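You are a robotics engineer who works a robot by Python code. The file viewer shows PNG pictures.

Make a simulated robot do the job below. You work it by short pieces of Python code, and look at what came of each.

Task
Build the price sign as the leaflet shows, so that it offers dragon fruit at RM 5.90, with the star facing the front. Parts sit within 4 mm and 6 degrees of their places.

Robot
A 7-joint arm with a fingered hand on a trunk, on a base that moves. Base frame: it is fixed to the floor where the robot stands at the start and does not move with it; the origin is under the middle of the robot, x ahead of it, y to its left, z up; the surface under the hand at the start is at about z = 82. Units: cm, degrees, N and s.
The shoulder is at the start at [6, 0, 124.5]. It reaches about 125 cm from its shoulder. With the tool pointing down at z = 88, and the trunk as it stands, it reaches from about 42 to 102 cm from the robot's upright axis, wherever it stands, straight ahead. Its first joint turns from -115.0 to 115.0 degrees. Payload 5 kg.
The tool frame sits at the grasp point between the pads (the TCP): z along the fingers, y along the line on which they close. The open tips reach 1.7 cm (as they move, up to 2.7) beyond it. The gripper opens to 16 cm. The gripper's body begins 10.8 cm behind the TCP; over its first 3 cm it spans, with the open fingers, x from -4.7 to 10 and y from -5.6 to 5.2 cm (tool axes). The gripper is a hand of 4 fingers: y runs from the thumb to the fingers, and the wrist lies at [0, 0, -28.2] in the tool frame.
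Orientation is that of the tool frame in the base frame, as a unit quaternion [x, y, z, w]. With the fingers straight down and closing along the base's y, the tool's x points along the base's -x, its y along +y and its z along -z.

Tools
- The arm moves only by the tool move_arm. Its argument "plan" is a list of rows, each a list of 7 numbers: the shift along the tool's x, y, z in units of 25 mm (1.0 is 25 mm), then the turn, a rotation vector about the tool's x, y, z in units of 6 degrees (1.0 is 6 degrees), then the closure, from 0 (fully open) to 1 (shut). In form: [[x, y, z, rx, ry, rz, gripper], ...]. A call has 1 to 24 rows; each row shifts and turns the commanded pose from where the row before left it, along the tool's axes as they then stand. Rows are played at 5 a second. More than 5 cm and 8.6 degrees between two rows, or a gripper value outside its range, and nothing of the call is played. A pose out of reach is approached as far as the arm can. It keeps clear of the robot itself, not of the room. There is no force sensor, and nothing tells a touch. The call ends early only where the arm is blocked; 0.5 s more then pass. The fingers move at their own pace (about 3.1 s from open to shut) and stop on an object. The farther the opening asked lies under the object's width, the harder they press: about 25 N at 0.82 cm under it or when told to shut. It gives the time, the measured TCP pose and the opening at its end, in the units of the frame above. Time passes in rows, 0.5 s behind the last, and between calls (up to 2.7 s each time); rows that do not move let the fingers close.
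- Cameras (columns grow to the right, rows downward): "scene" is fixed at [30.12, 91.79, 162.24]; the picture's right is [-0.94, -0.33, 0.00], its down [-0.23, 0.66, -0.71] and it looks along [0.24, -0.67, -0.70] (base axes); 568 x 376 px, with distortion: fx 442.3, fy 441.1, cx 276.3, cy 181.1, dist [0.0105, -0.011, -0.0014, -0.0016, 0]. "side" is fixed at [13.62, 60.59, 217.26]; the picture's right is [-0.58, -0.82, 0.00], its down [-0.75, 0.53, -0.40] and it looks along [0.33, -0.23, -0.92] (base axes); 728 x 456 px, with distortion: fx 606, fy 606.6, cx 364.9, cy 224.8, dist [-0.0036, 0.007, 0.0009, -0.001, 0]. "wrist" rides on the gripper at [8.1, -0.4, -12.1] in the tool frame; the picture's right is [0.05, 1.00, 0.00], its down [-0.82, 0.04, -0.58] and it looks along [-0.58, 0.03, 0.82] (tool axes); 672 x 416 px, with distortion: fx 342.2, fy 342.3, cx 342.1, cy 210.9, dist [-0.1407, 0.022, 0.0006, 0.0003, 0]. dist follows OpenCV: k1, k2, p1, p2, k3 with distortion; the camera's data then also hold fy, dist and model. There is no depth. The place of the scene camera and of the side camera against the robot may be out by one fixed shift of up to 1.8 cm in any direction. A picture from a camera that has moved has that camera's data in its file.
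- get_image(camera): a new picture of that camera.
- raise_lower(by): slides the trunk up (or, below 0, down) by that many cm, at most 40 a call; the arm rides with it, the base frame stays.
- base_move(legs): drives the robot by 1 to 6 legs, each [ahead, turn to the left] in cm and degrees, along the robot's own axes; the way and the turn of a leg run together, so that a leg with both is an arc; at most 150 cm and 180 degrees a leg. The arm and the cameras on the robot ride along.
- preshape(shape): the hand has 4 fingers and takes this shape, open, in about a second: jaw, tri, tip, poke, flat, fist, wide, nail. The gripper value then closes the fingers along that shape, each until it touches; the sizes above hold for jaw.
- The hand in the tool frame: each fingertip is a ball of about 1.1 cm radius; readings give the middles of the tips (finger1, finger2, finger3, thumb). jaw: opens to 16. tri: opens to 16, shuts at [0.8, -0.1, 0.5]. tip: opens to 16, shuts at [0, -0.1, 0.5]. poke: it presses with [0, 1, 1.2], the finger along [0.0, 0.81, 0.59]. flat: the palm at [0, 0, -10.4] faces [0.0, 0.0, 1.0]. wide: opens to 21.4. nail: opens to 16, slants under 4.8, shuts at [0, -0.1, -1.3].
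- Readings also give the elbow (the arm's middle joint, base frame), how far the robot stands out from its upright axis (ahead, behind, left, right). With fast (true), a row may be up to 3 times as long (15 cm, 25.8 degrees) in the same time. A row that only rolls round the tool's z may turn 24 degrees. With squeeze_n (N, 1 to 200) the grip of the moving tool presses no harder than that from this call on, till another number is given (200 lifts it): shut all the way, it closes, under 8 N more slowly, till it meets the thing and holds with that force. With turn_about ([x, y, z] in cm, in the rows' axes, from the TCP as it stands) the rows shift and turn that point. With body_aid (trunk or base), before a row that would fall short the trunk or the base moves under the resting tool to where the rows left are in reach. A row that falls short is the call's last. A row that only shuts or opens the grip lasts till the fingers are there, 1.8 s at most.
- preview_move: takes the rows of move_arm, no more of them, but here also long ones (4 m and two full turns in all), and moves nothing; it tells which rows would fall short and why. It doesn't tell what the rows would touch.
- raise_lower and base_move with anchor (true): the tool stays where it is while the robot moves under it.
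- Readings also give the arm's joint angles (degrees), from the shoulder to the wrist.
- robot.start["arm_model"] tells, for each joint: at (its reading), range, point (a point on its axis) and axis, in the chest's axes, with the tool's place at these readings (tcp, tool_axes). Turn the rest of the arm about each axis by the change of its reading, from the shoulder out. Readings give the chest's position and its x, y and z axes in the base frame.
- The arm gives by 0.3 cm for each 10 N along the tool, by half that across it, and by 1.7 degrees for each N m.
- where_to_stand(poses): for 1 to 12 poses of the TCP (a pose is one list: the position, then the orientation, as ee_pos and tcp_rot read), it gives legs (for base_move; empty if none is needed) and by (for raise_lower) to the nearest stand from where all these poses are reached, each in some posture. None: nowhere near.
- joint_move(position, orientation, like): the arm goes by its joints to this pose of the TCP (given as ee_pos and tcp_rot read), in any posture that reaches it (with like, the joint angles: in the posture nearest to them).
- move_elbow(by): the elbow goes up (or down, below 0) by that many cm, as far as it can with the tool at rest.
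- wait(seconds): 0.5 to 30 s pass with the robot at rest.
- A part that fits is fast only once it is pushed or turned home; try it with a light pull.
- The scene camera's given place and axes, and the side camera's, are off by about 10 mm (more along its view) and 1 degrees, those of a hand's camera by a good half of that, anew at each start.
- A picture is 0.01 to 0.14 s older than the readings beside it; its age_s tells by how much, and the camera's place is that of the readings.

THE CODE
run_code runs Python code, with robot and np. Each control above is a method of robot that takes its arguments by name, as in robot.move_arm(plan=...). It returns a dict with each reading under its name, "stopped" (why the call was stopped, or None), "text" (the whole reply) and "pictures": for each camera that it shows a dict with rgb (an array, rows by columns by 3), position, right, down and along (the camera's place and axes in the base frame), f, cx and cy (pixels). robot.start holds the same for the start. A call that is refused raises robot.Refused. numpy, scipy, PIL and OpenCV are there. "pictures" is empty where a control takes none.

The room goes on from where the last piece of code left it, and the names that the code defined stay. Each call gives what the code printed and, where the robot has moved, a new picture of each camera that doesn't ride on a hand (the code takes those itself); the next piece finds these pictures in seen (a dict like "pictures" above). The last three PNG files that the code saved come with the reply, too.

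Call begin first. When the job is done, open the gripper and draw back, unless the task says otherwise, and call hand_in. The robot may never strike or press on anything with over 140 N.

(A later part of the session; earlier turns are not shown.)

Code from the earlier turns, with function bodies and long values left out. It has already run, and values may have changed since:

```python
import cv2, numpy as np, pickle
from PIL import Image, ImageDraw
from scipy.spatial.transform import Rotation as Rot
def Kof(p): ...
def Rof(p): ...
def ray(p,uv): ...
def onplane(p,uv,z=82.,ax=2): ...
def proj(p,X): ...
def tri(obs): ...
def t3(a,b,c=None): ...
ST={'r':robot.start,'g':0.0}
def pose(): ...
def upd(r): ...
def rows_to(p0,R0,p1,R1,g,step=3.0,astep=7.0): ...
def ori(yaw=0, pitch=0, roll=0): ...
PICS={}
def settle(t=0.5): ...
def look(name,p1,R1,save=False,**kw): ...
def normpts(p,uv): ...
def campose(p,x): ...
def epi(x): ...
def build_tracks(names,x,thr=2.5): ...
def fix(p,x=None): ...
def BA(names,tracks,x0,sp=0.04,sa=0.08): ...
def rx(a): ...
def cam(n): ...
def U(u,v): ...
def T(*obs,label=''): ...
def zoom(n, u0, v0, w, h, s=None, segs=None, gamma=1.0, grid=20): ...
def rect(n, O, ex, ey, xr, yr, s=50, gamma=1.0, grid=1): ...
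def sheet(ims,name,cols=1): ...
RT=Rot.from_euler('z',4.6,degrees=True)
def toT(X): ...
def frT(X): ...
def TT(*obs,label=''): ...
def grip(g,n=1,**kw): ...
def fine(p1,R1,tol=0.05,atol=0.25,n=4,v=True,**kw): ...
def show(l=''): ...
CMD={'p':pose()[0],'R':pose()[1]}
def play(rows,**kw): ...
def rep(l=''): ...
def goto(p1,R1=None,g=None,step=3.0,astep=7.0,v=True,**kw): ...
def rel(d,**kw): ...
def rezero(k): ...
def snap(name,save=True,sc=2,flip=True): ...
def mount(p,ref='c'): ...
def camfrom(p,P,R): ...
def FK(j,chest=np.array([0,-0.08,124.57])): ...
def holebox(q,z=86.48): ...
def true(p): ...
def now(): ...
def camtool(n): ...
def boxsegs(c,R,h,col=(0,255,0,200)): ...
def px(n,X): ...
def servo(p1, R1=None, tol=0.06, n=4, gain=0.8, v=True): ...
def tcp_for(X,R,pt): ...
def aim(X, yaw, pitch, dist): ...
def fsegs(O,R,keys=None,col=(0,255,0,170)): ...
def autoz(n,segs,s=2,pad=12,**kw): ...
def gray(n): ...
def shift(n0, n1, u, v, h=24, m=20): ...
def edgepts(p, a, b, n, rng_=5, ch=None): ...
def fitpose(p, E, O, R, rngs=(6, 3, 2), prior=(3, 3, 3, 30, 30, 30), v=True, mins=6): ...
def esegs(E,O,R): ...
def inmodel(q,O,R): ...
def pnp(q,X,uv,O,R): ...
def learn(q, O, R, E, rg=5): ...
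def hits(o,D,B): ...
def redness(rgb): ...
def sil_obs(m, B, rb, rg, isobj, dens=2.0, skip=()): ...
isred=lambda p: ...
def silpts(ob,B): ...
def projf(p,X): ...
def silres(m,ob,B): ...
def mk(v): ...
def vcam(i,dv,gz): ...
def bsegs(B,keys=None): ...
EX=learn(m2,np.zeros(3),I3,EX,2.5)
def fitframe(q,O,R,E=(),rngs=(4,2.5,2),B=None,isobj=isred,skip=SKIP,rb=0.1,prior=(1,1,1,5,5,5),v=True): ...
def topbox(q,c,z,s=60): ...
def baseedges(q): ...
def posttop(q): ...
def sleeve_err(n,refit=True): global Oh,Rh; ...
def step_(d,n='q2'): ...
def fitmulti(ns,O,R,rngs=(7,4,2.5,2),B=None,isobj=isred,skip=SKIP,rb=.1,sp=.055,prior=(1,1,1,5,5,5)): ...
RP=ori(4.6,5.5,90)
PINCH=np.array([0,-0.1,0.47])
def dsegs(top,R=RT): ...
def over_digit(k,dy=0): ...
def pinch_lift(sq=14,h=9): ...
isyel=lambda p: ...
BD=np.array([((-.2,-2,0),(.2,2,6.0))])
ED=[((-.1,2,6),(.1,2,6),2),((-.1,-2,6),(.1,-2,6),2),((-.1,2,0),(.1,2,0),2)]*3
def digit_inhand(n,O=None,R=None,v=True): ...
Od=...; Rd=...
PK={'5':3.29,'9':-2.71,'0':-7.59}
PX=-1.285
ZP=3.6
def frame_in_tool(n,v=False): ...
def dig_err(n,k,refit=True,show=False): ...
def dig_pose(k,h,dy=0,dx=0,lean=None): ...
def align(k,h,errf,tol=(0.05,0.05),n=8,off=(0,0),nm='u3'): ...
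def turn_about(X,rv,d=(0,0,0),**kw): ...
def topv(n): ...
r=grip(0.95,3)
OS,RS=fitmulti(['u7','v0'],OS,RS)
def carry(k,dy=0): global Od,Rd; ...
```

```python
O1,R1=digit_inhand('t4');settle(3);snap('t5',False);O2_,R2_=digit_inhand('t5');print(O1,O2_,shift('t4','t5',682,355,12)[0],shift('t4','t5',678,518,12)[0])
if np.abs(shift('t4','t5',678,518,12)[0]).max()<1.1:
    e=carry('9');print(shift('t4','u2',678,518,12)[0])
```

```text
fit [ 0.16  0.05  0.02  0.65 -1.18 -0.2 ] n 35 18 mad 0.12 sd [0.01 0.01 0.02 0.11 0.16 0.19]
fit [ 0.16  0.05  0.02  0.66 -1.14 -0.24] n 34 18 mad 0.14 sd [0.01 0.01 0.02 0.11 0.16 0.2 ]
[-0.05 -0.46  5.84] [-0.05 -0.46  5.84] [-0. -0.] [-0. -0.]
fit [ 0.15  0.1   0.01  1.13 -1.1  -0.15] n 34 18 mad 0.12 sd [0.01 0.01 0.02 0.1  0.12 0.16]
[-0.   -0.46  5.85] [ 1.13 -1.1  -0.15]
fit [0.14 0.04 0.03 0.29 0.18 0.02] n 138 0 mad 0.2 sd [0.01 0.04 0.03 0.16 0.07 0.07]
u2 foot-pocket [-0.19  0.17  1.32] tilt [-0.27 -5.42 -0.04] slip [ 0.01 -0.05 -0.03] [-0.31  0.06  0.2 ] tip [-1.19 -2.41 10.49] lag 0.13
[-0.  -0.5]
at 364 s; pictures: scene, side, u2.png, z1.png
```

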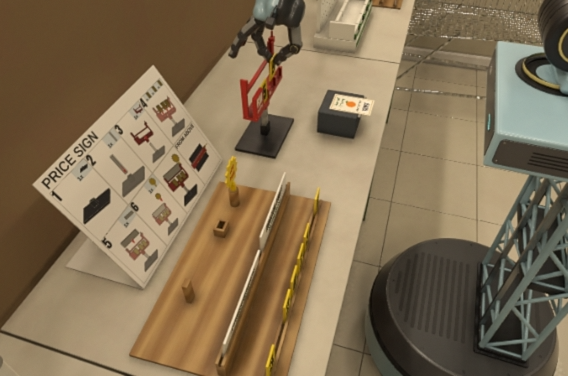

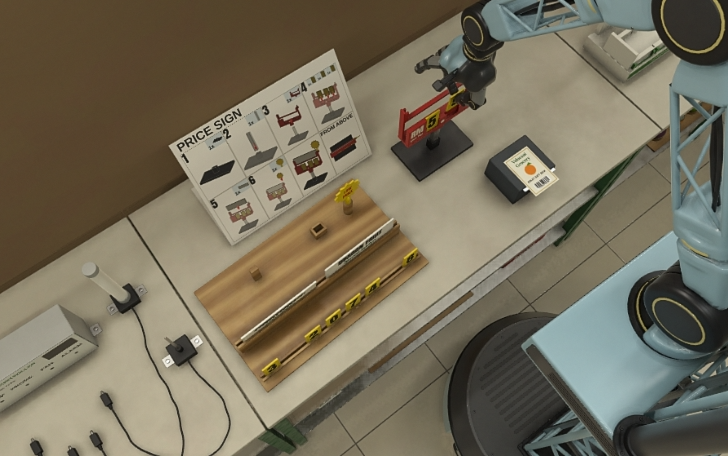

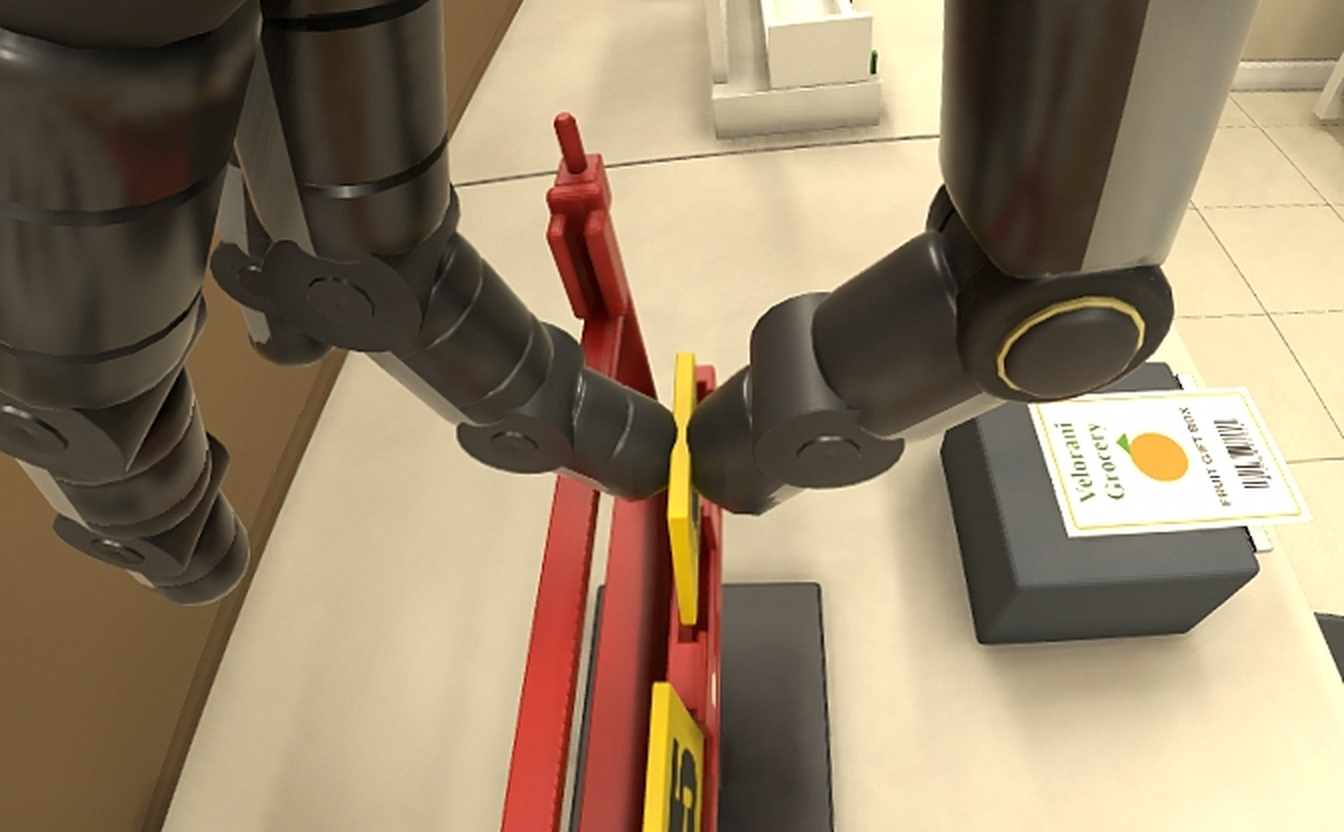

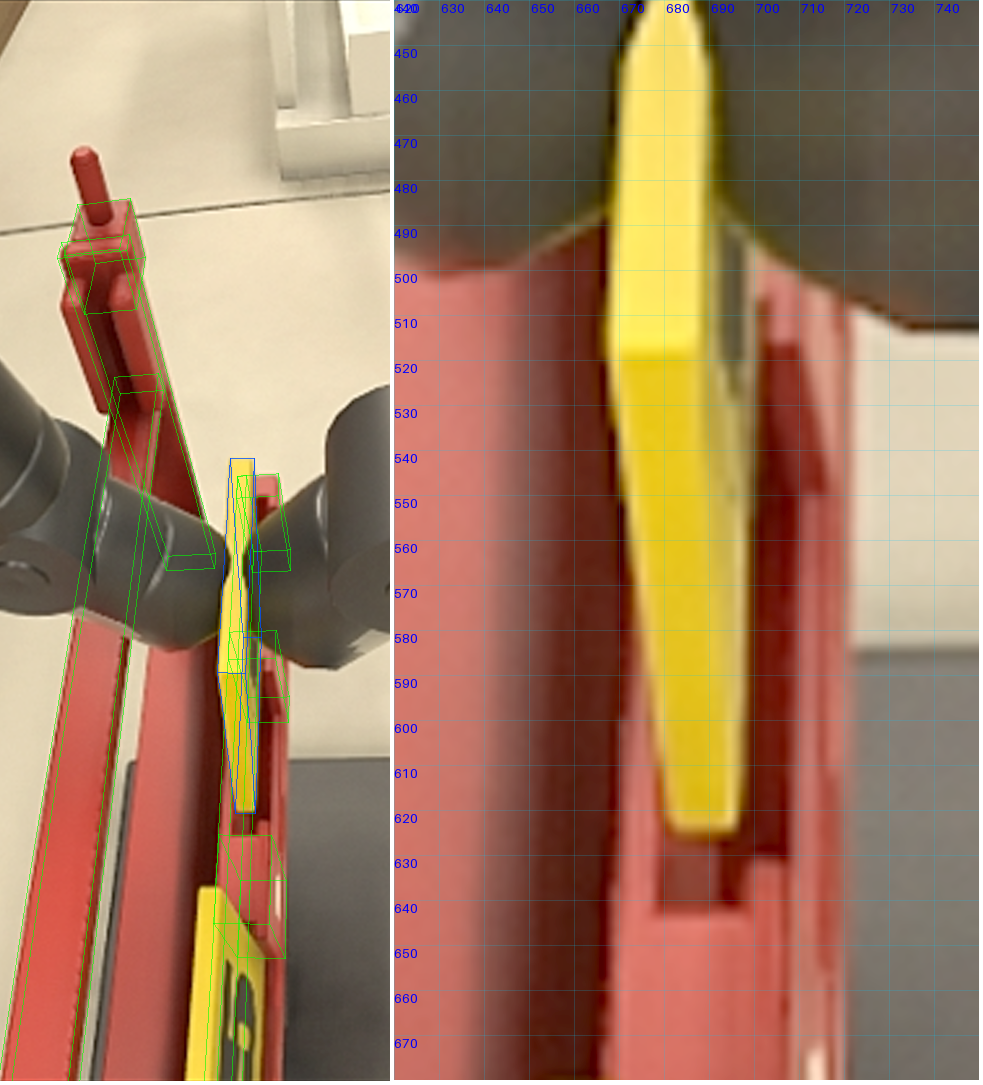

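```python
EK={'5':[],'9':[EX[4]],'0':[EX[2],EX[3]]};CUR={'E':[]}
def frame_in_tool(n,v=False):
    P_,R_=true(PICS[n]);q=camtool(n)
    return fitframe(q,R_.inv().apply(OS-P_),R_.inv()*RS,CUR['E'],rngs=(6,4,2.5,2),prior=(.15,.1,.1,.3,.3,.3),v=v)
CUR['E']=EK['9']*2;print(EX[4],EX[2])
dig_err('u2','9')
rel(RS.apply([0.15,-0.15,-0.8]),step=.3,v=False)
print(align('9',0.22,dig_err));dig_err('u3','9',show=True);Image.open('z1.png').save('z0.png')
for dz in(-0.35,-0.25):
    rel([0,0,dz],step=.2,v=False);snap('u4',False);e=dig_err('u4','9',show=dz>-0.3);print(topv('u4'))
```

```text
(array([-1.15, -0.52,  3.55]), array([-1.5 , -0.52,  3.55]), 3) (array([-1.15, -5.38,  3.55]), array([-1.5 , -5.38,  3.55]), 2)
u2 foot-pocket [-0.19  0.16  1.32] tilt [-0.26 -5.41 -0.03] slip [ 0.01 -0.05 -0.03] [-0.31  0.06  0.2 ] tip [-1.19 -2.42 10.48] lag 0.13
u3 foot-pocket [ 0.01 -0.01  0.52] tilt [-0.24 -5.28 -0.02] slip [ 0.01 -0.05 -0.01] [-0.33  0.02  0.12] tip [-0.97 -2.59  9.68] lag 0.03
u3 foot-pocket [-0.02 -0.12  0.28] tilt [-0.24 -5.37 -0.04] slip [ 0.01 -0.05 -0.03] [-0.32  0.05  0.2 ] tip [-1.01 -2.7   9.45] lag 0.11
u3 foot-pocket [-0.06 -0.02  0.27] tilt [-0.32 -5.33 -0.06] slip [ 0.01 -0.05 -0.02] [-0.36  0.07  0.19] tip [-1.05 -2.59  9.43] lag 0.28
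u3 foot-pocket [0.03 0.03 0.15] tilt [-0.12 -5.31  0.01] slip [ 0.01 -0.05 -0.01] [-0.36 -0.02  0.03] tip [-0.96 -2.56  9.31] lag 0.14
True
fit [ 0.07  0.1   0.06  0.06  0.13 -0.02] n 130 6 mad 0.21 sd [0.01 0.02 0.03 0.15 0.05 0.06]
u3 foot-pocket [0.03 0.03 0.15] tilt [-0.12 -5.31  0.01] slip [ 0.01 -0.05 -0.01] [-0.36 -0.02  0.03] tip [-0.96 -2.56  9.31] lag 0.14
u4 foot-pocket [ 0.02  0.09 -0.09] tilt [-0.51 -5.61 -0.15] slip [ 0.   -0.06 -0.03] [-0.39  0.1   0.06] tip [-1.   -2.46  9.07] lag 0.12
[np.float64(-0.12), np.float64(0.25)]
fit [ 0.1  -0.06 -0.02  0.47  0.16  0.24] n 136 6 mad 0.19 sd [0.01 0.02 0.03 0.14 0.05 0.06]
u4 foot-pocket [-0.02  0.07 -0.26] tilt [-0.47 -5.41 -0.27] slip [0.01 0.05 0.05] [ 0.16 -0.01  0.29] tip [-1.01 -2.49  8.91] lag 0.25
[np.float64(-0.12), np.float64(0.25)]
at 369 s; pictures: scene, side, z0.png, z1.png
```

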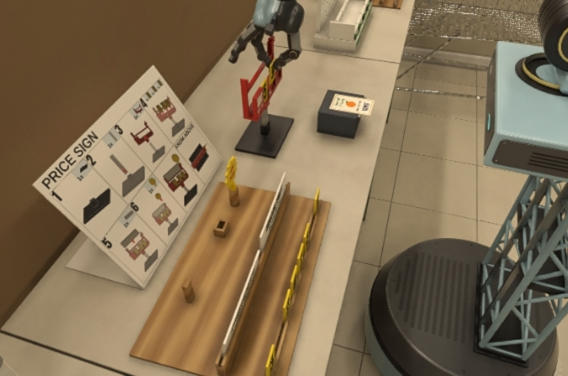

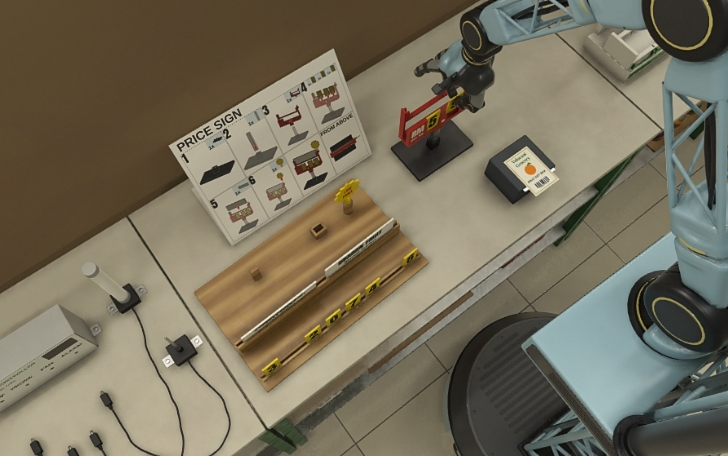

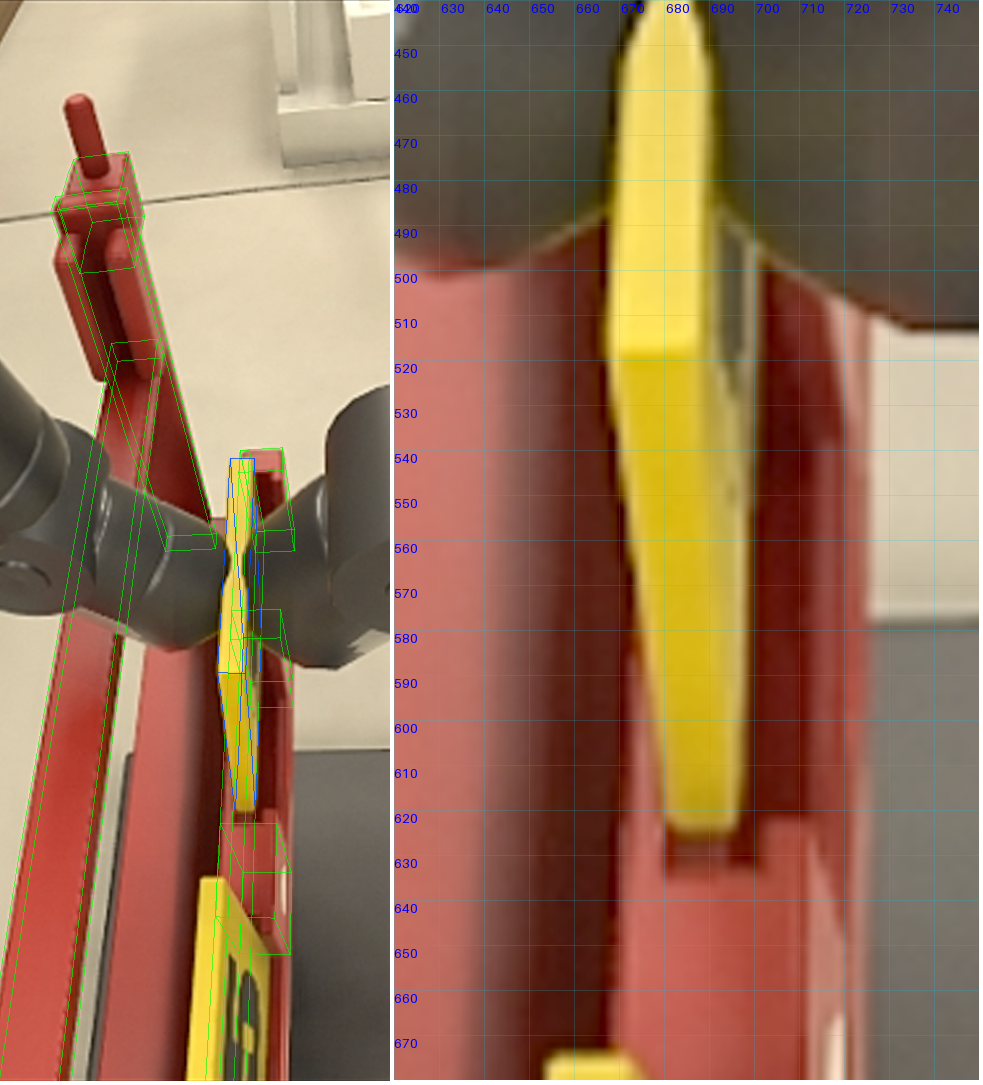

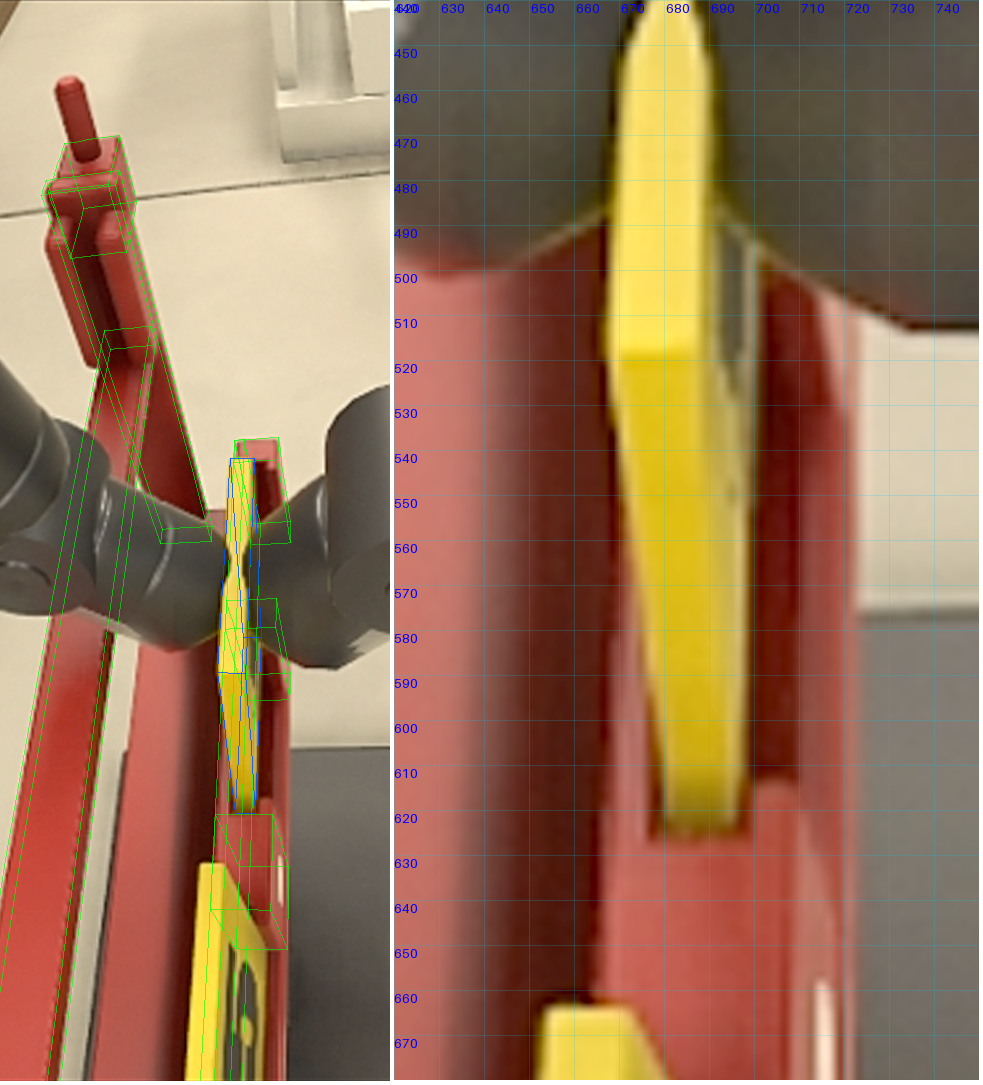

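```python
ims=[zoom('u4',650,590,70,60,6,grid=10,gamma=.7)]
for dz in(-0.2,-0.15):
    rel([0,0,dz],step=.1,v=False);snap('u5',False);e=dig_err('u5','9',show=True);print(topv('u5'),true(PICS['u5'])[0],pose()[0]);ims.append(zoom('u5',650,590,70,60,6,grid=10,gamma=.7))
sheet(ims,'z1',3)
```

```text
fit [ 0.08 -0.07 -0.05  0.56  0.29  0.34] n 137 6 mad 0.25 sd [0.01 0.02 0.03 0.13 0.06 0.05]
u5 foot-pocket [ 0.01  0.06 -0.44] tilt [-0.57 -5.47 -0.34] slip [ 0.01 -0.02  0.01] [-0.21  0.02  0.18] tip [-0.99 -2.49  8.73] lag 0.24
[np.float64(-0.12), np.float64(0.25)] [ 68.24  -2.26 104.25] [ 68.34  -2.26 104.35]
fit [ 0.04 -0.12 -0.02  0.52 -0.01  0.17] n 134 6 mad 0.18 sd [0.01 0.02 0.03 0.13 0.06 0.05]
u5 foot-pocket [-0.02  0.08 -0.73] tilt [-0.54 -5.3  -0.14] slip [ 0.01 -0.03  0.02] [-0.32 -0.03  0.14] tip [-1.01 -2.47  8.43] lag 0.11
[np.float64(-0.12), np.float64(0.25)] [ 68.13  -2.28 103.97] [ 68.23  -2.36 103.98]
at 370 s; pictures: scene, side, z1.png
```

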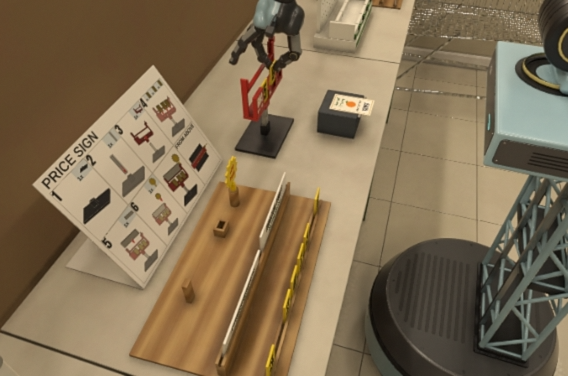

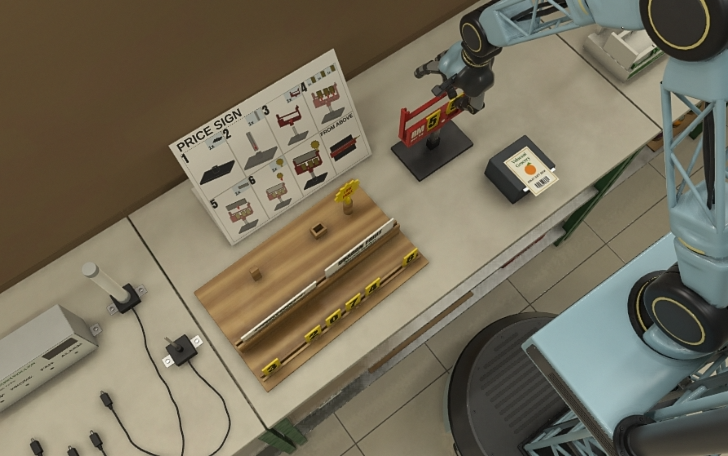

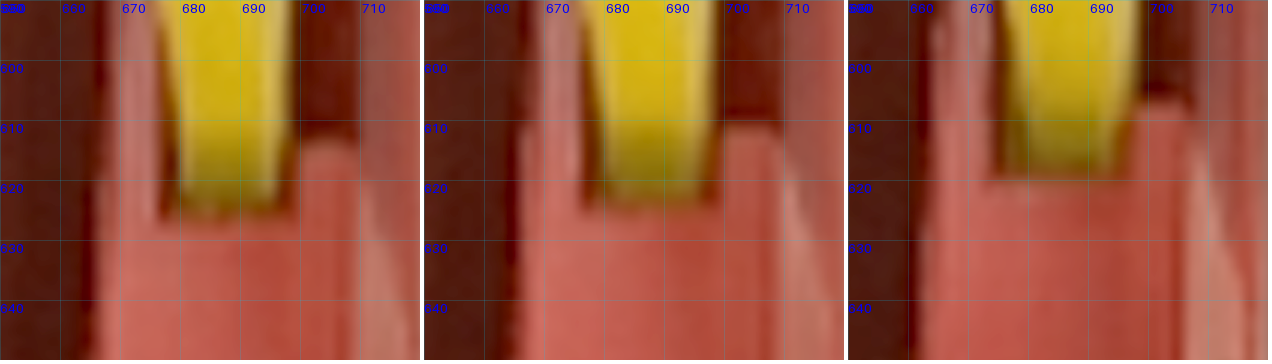

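```python
piv=OS+RS.apply([PX,PK['9'],ZP-0.4])
turn_about(piv,RS.apply([0,-1.5,0]),(0.04,0,-0.25),step=.12);snap('u6',False);e=dig_err('u6','9');print(topv('u6'))
r=grip(0.95,3);print(r['fingertips'],r['grip_width']);settle();snap('u7');Of,Rf=frame_in_tool('u7',True)
```

```text
u6 foot-pocket [ 0.01  0.03 -0.95] tilt [-0.94 -6.32 -0.16] slip [ 0.02 -0.    0.  ] [ 0.05 -0.11  0.05] tip [-1.08 -2.48  8.22] lag 0.16
[np.float64(0.38), np.float64(0.12)]
[[3.0, 9.39, 0.47], [0.0, 0.98, 0.44], [-3.01, 9.38, 0.51], [-0.05, -1.42, 0.25]] 0.7
fit [ 0.1  -0.07  0.01  0.38 -0.03  0.06] n 134 6 mad 0.14 sd [0.01 0.02 0.02 0.12 0.05 0.05]
at 373 s; pictures: scene, side, u7.png
```

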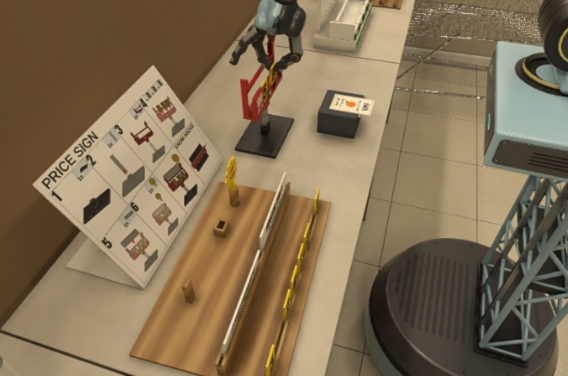

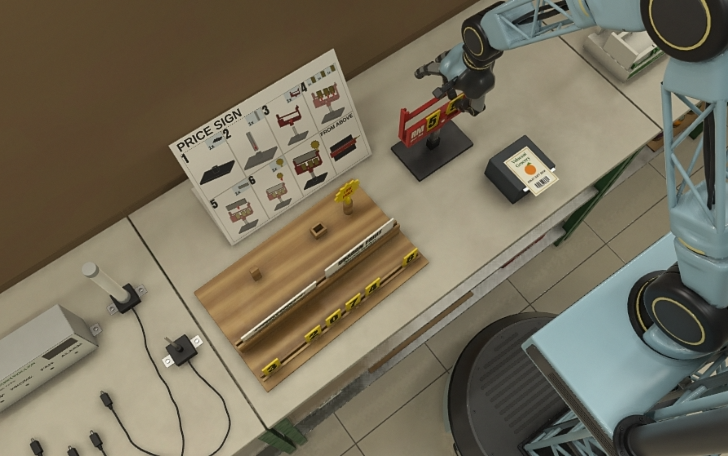

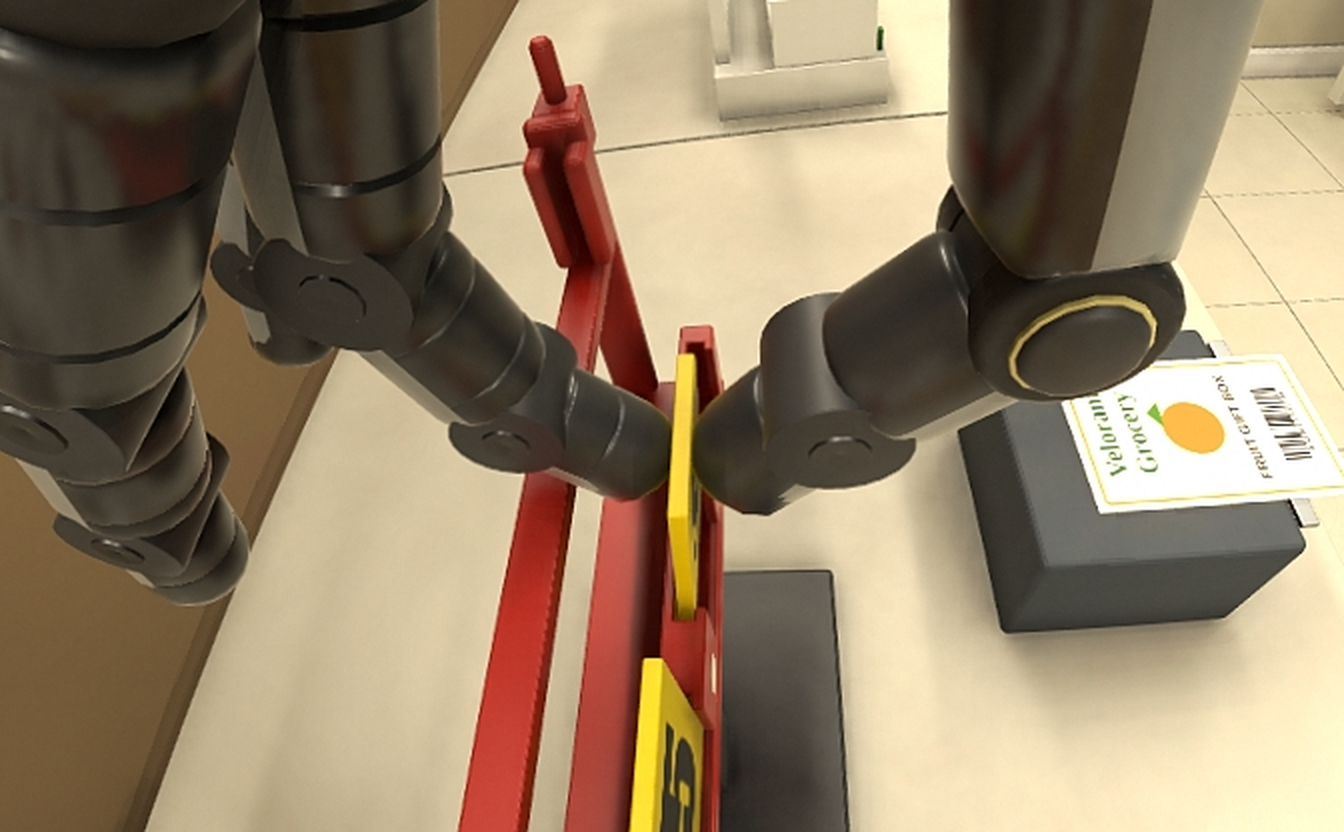

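```python
r=grip(0.925,3);print(r['fingertips'],r['grip_width']);settle();snap('u7');Of,Rf=frame_in_tool('u7',True)
```

```text
[[3.0, 11.89, -0.99], [0.0, 1.49, 0.54], [-3.02, 11.95, -0.9], [0.07, -1.79, 0.39]] 1.14
fit [ 0.16 -0.18 -0.02  1.28  0.23  0.1 ] n 158 6 mad 0.16 sd [0.01 0.02 0.02 0.11 0.04 0.05]
at 375 s; pictures: scene, side, u7.png
```

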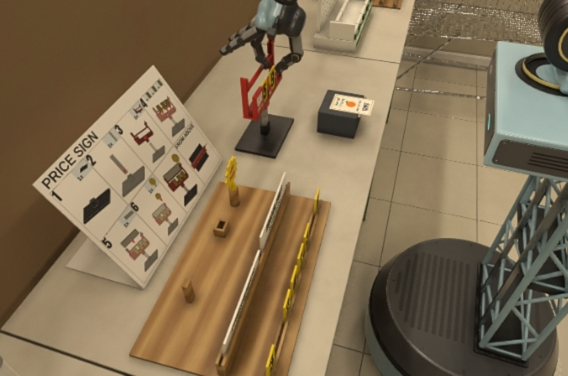

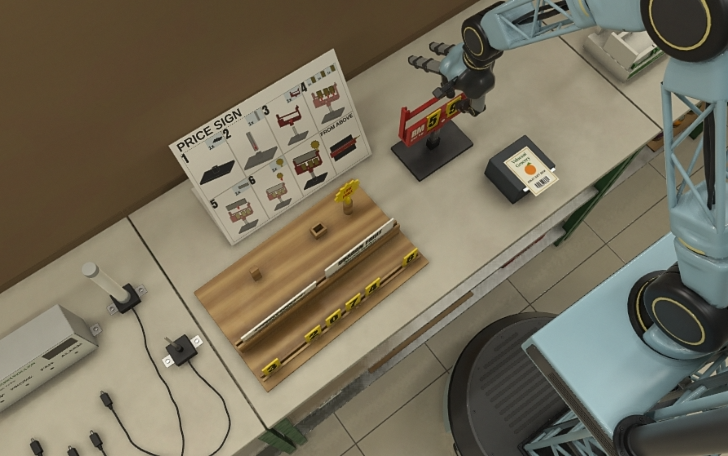

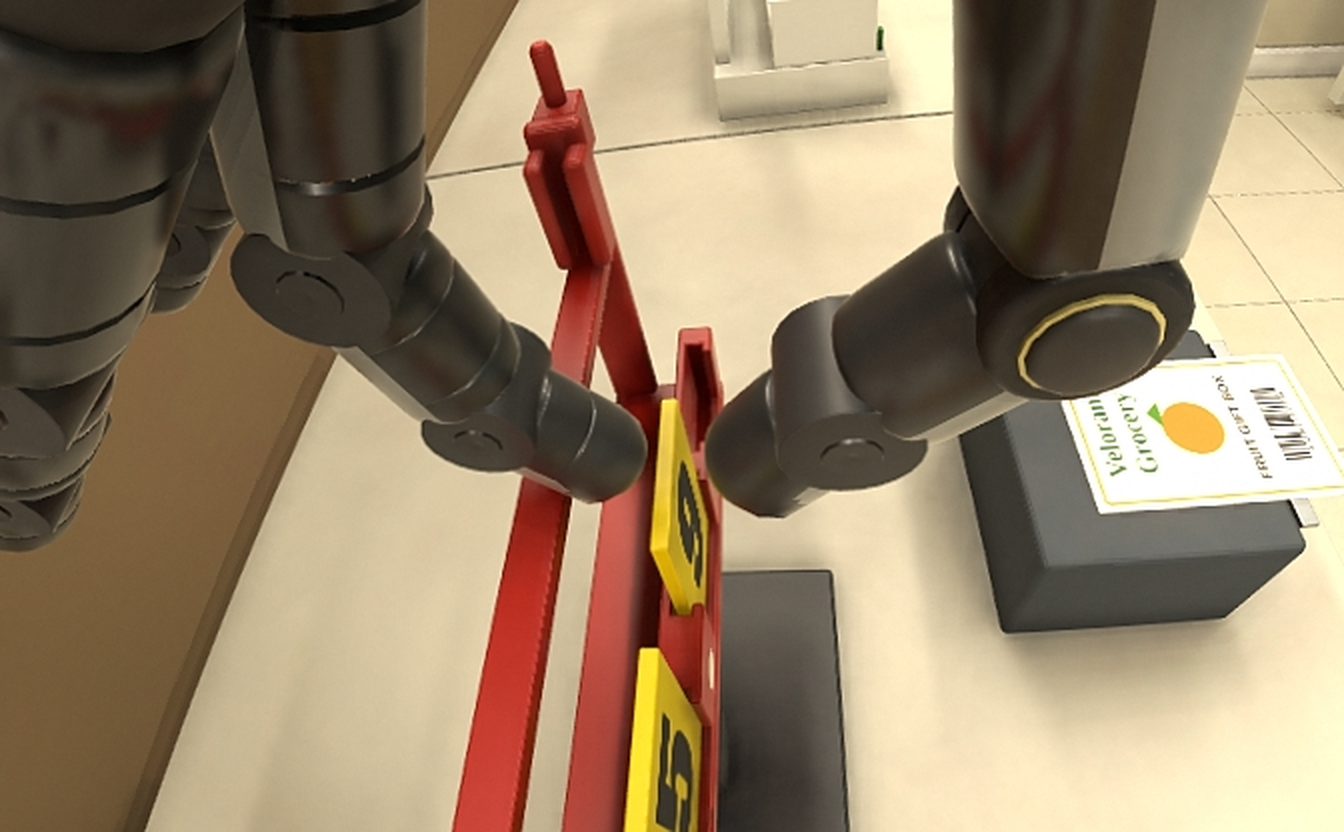

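```python
rel([-0.3,0,1.5],step=.6,v=False);goto(CMD['p']+[-1,0,7],g=0.86,step=2,v=False);settle();snap('v0',False)
OS,RS=fitmulti(['u7','v0'],OS,RS)
goto([56,20,112],RP,v=False)
t=over_digit('0',0.5)
```

```text
pose [70.01  0.02 95.23] rot vs base [0.34 0.23 0.31] n [161, 163] mad 0.16
aim [46.24 46.86 88.82] true [46.36 46.88 89.05] [46.42 46.89 89.14] [[2.99, 12.37, -1.27], [0.02, 2.14, 0.58], [-3.02, 12.27, -1.29], [-0.04, -2.41, 0.35]]
at 386 s; pictures: scene, side, t2.png, z1.png
```

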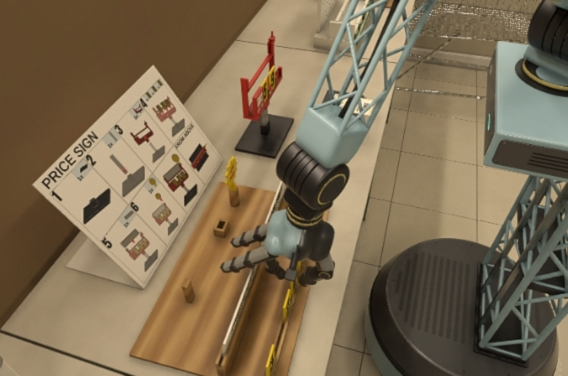

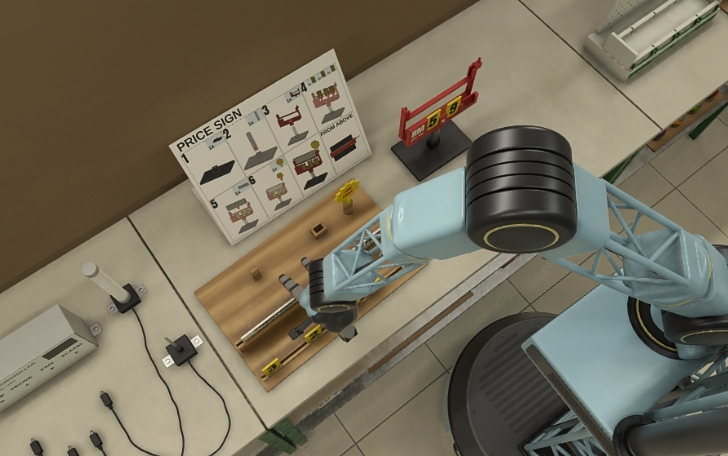

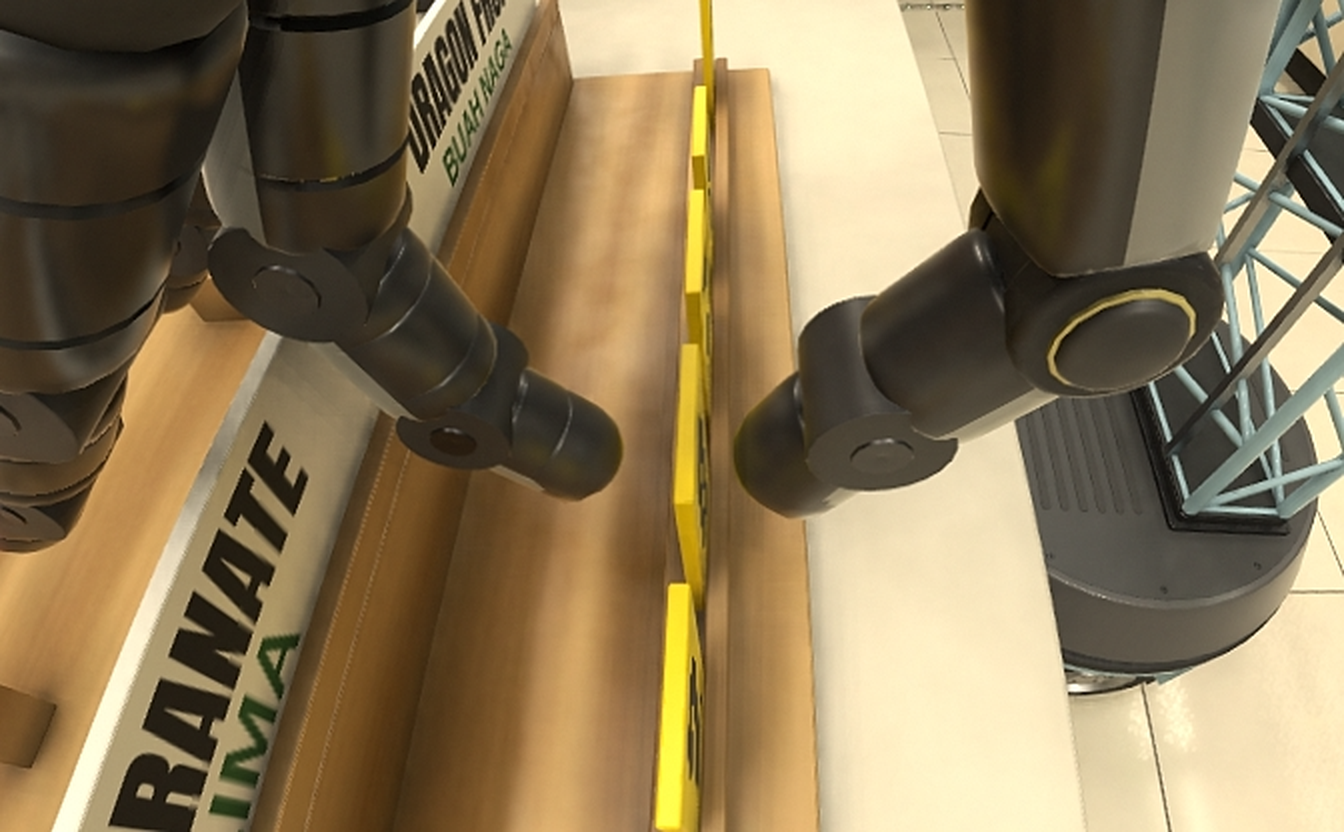

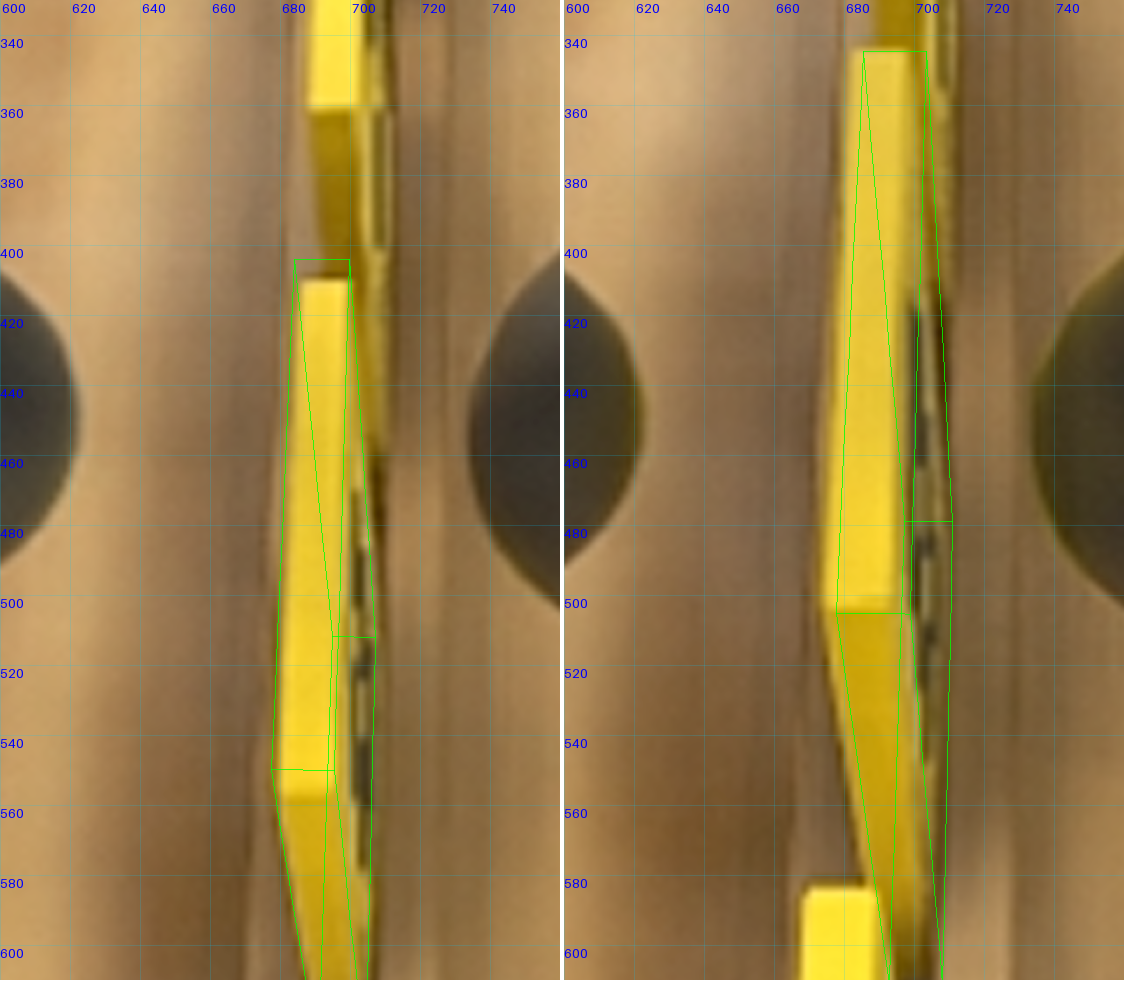

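```python
rel([-0.17,0.1,-0.3],v=False);grip(0.9,1);snap('t3',False);print(true(PICS['t3'])[0],pose()[0],t)
def close_lift(sq=14):
    ST['g']=1.0;up=CMD['R'].inv().apply([0,0,1.])/2.5
    rows=[[0,0,0,0,0,0,1.0]]*2+[[*map(float,up*d),0,0,0,1.0] for d in (0.4,0.7,1.0,1.3,1.6,2,2)]
    r=play(rows,squeeze_n=sq);print(r['fingertips'],r['grip_width']);settle(1.0);print(ST['r']['fingertips'])
close_lift();snap('t4')
sheet([zoom(n,600,310,160,340,2.5,gamma=.9) for n in('t3','t4')],'z0',2)
```

```text
[46.19 47.03 88.81] [46.19 46.97 88.83] [46.24 46.86 88.82]
[[3.03, 10.0, 0.29], [-0.04, 0.95, 0.62], [-3.04, 9.82, 0.25], [-0.02, -1.13, 0.42]] 0.09
[[3.03, 10.0, 0.29], [-0.04, 0.95, 0.62], [-3.04, 9.82, 0.25], [-0.02, -1.13, 0.42]]
at 392 s; pictures: scene, side, t4.png, z0.png
```

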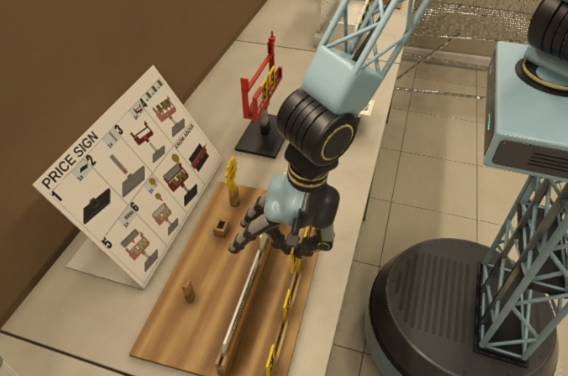

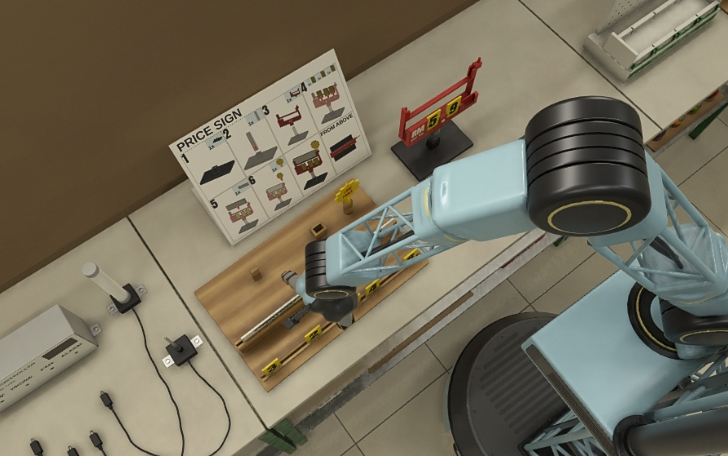

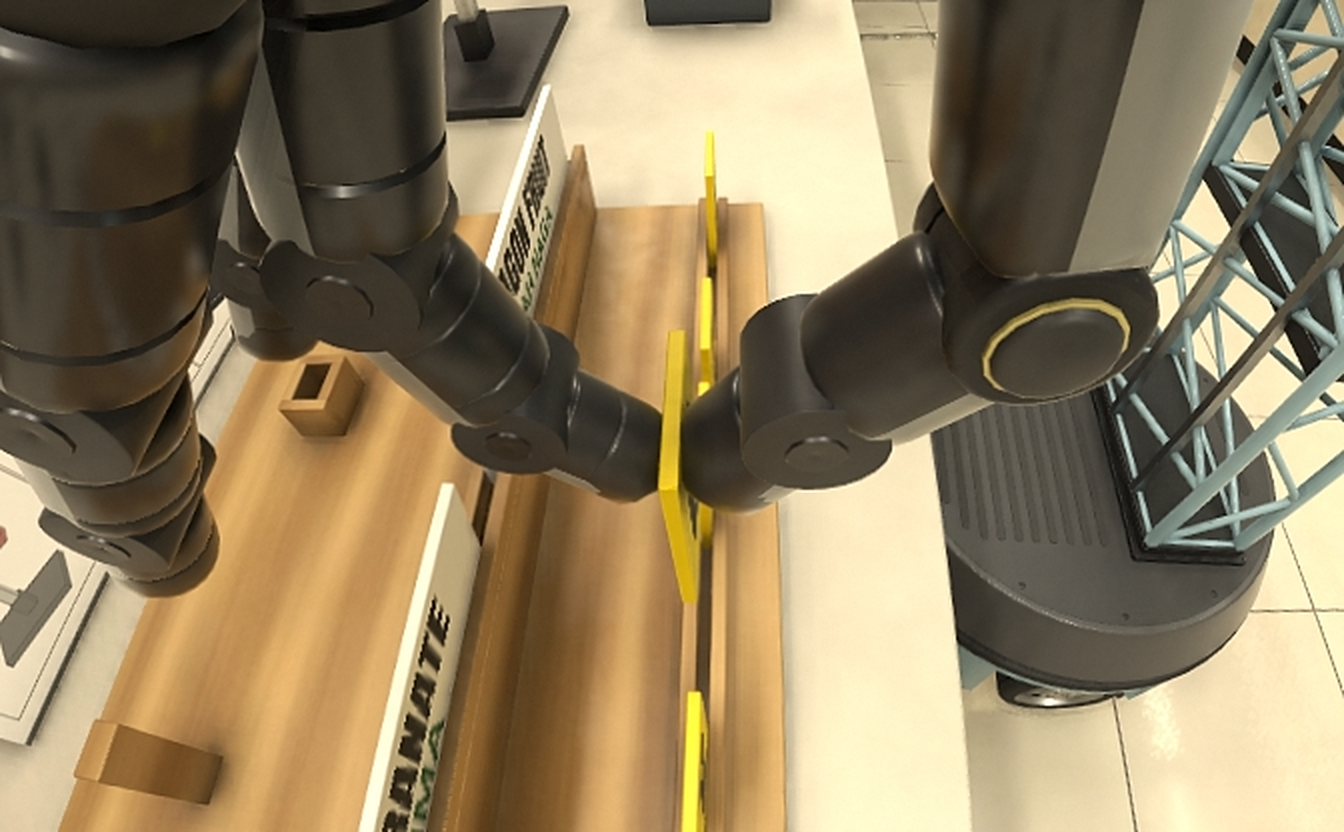

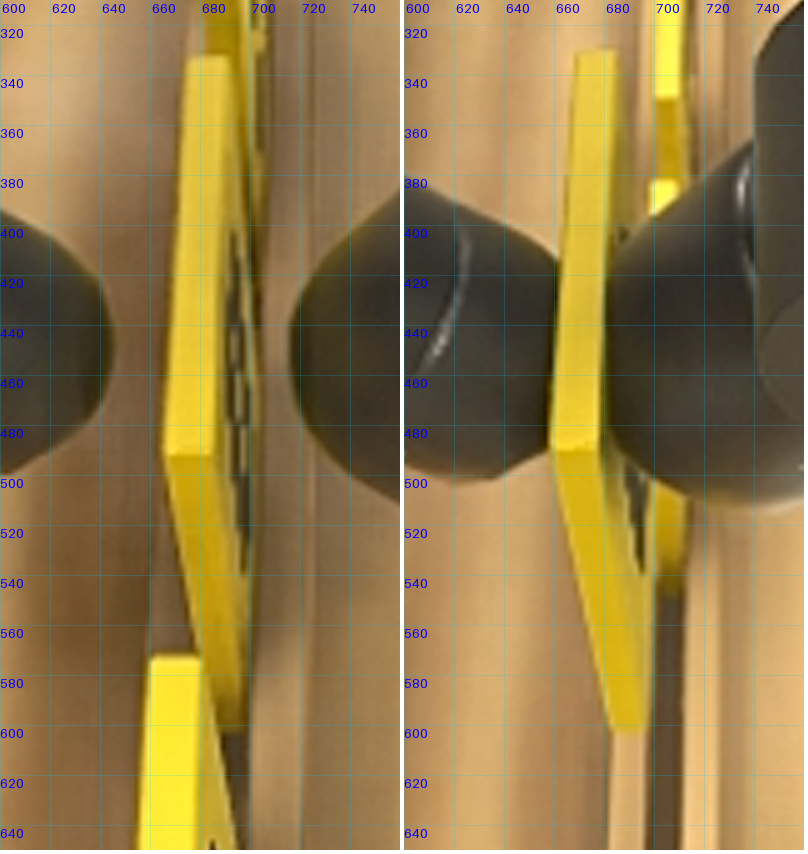

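```python
def digit_inhand(n,O=None,R=None,v=True):
    if O is None:
        R=RP.inv()*RT;O=PINCH+R.apply([.1,-.65,-5.35])
        return fitframe(camtool(n),O,R,ED,rngs=(6,4,2.5,2),B=BD,isobj=isyel,skip=(),rb=.03,prior=(.3,.5,.12,1.5,3,3),v=v)
    return fitframe(camtool(n),O,R,ED,rngs=(3,2),B=BD,isobj=isyel,skip=(),rb=.03,prior=(.2,.2,.08,1,2,2),v=v)
CUR['E']=[((-1.15,-5.5,3.55),(-1.5,-5.5,3.55),3)]*2
print(digit_inhand('t4')[0])
e=carry('0',0.6)
```

```text
fit [0.04 0.09 0.12 0.6  1.11 0.04] n 30 18 mad 0.12 sd [0.01 0.01 0.02 0.11 0.16 0.2 ]
[-0.56 -0.46  5.69]
fit [0.05 0.08 0.09 0.72 0.99 0.17] n 32 18 mad 0.09 sd [0.01 0.01 0.02 0.11 0.12 0.16]
[-0.57 -0.45  5.72] [0.72 0.99 0.17]
fit [-0.07  0.12  0.09 -0.08 -0.17 -0.11] n 104 6 mad 0.14 sd [0.01 0.02 0.03 0.19 0.06 0.07]
u2 foot-pocket [-0.    0.04  1.36] tilt [ 0.04 -5.   -0.2 ] slip [0.   0.03 0.02] [ 0.11 -0.03 -0.03] tip [-0.93 -6.96 10.23] lag 0.26
at 401 s; pictures: scene, side, u2.png, z1.png
```

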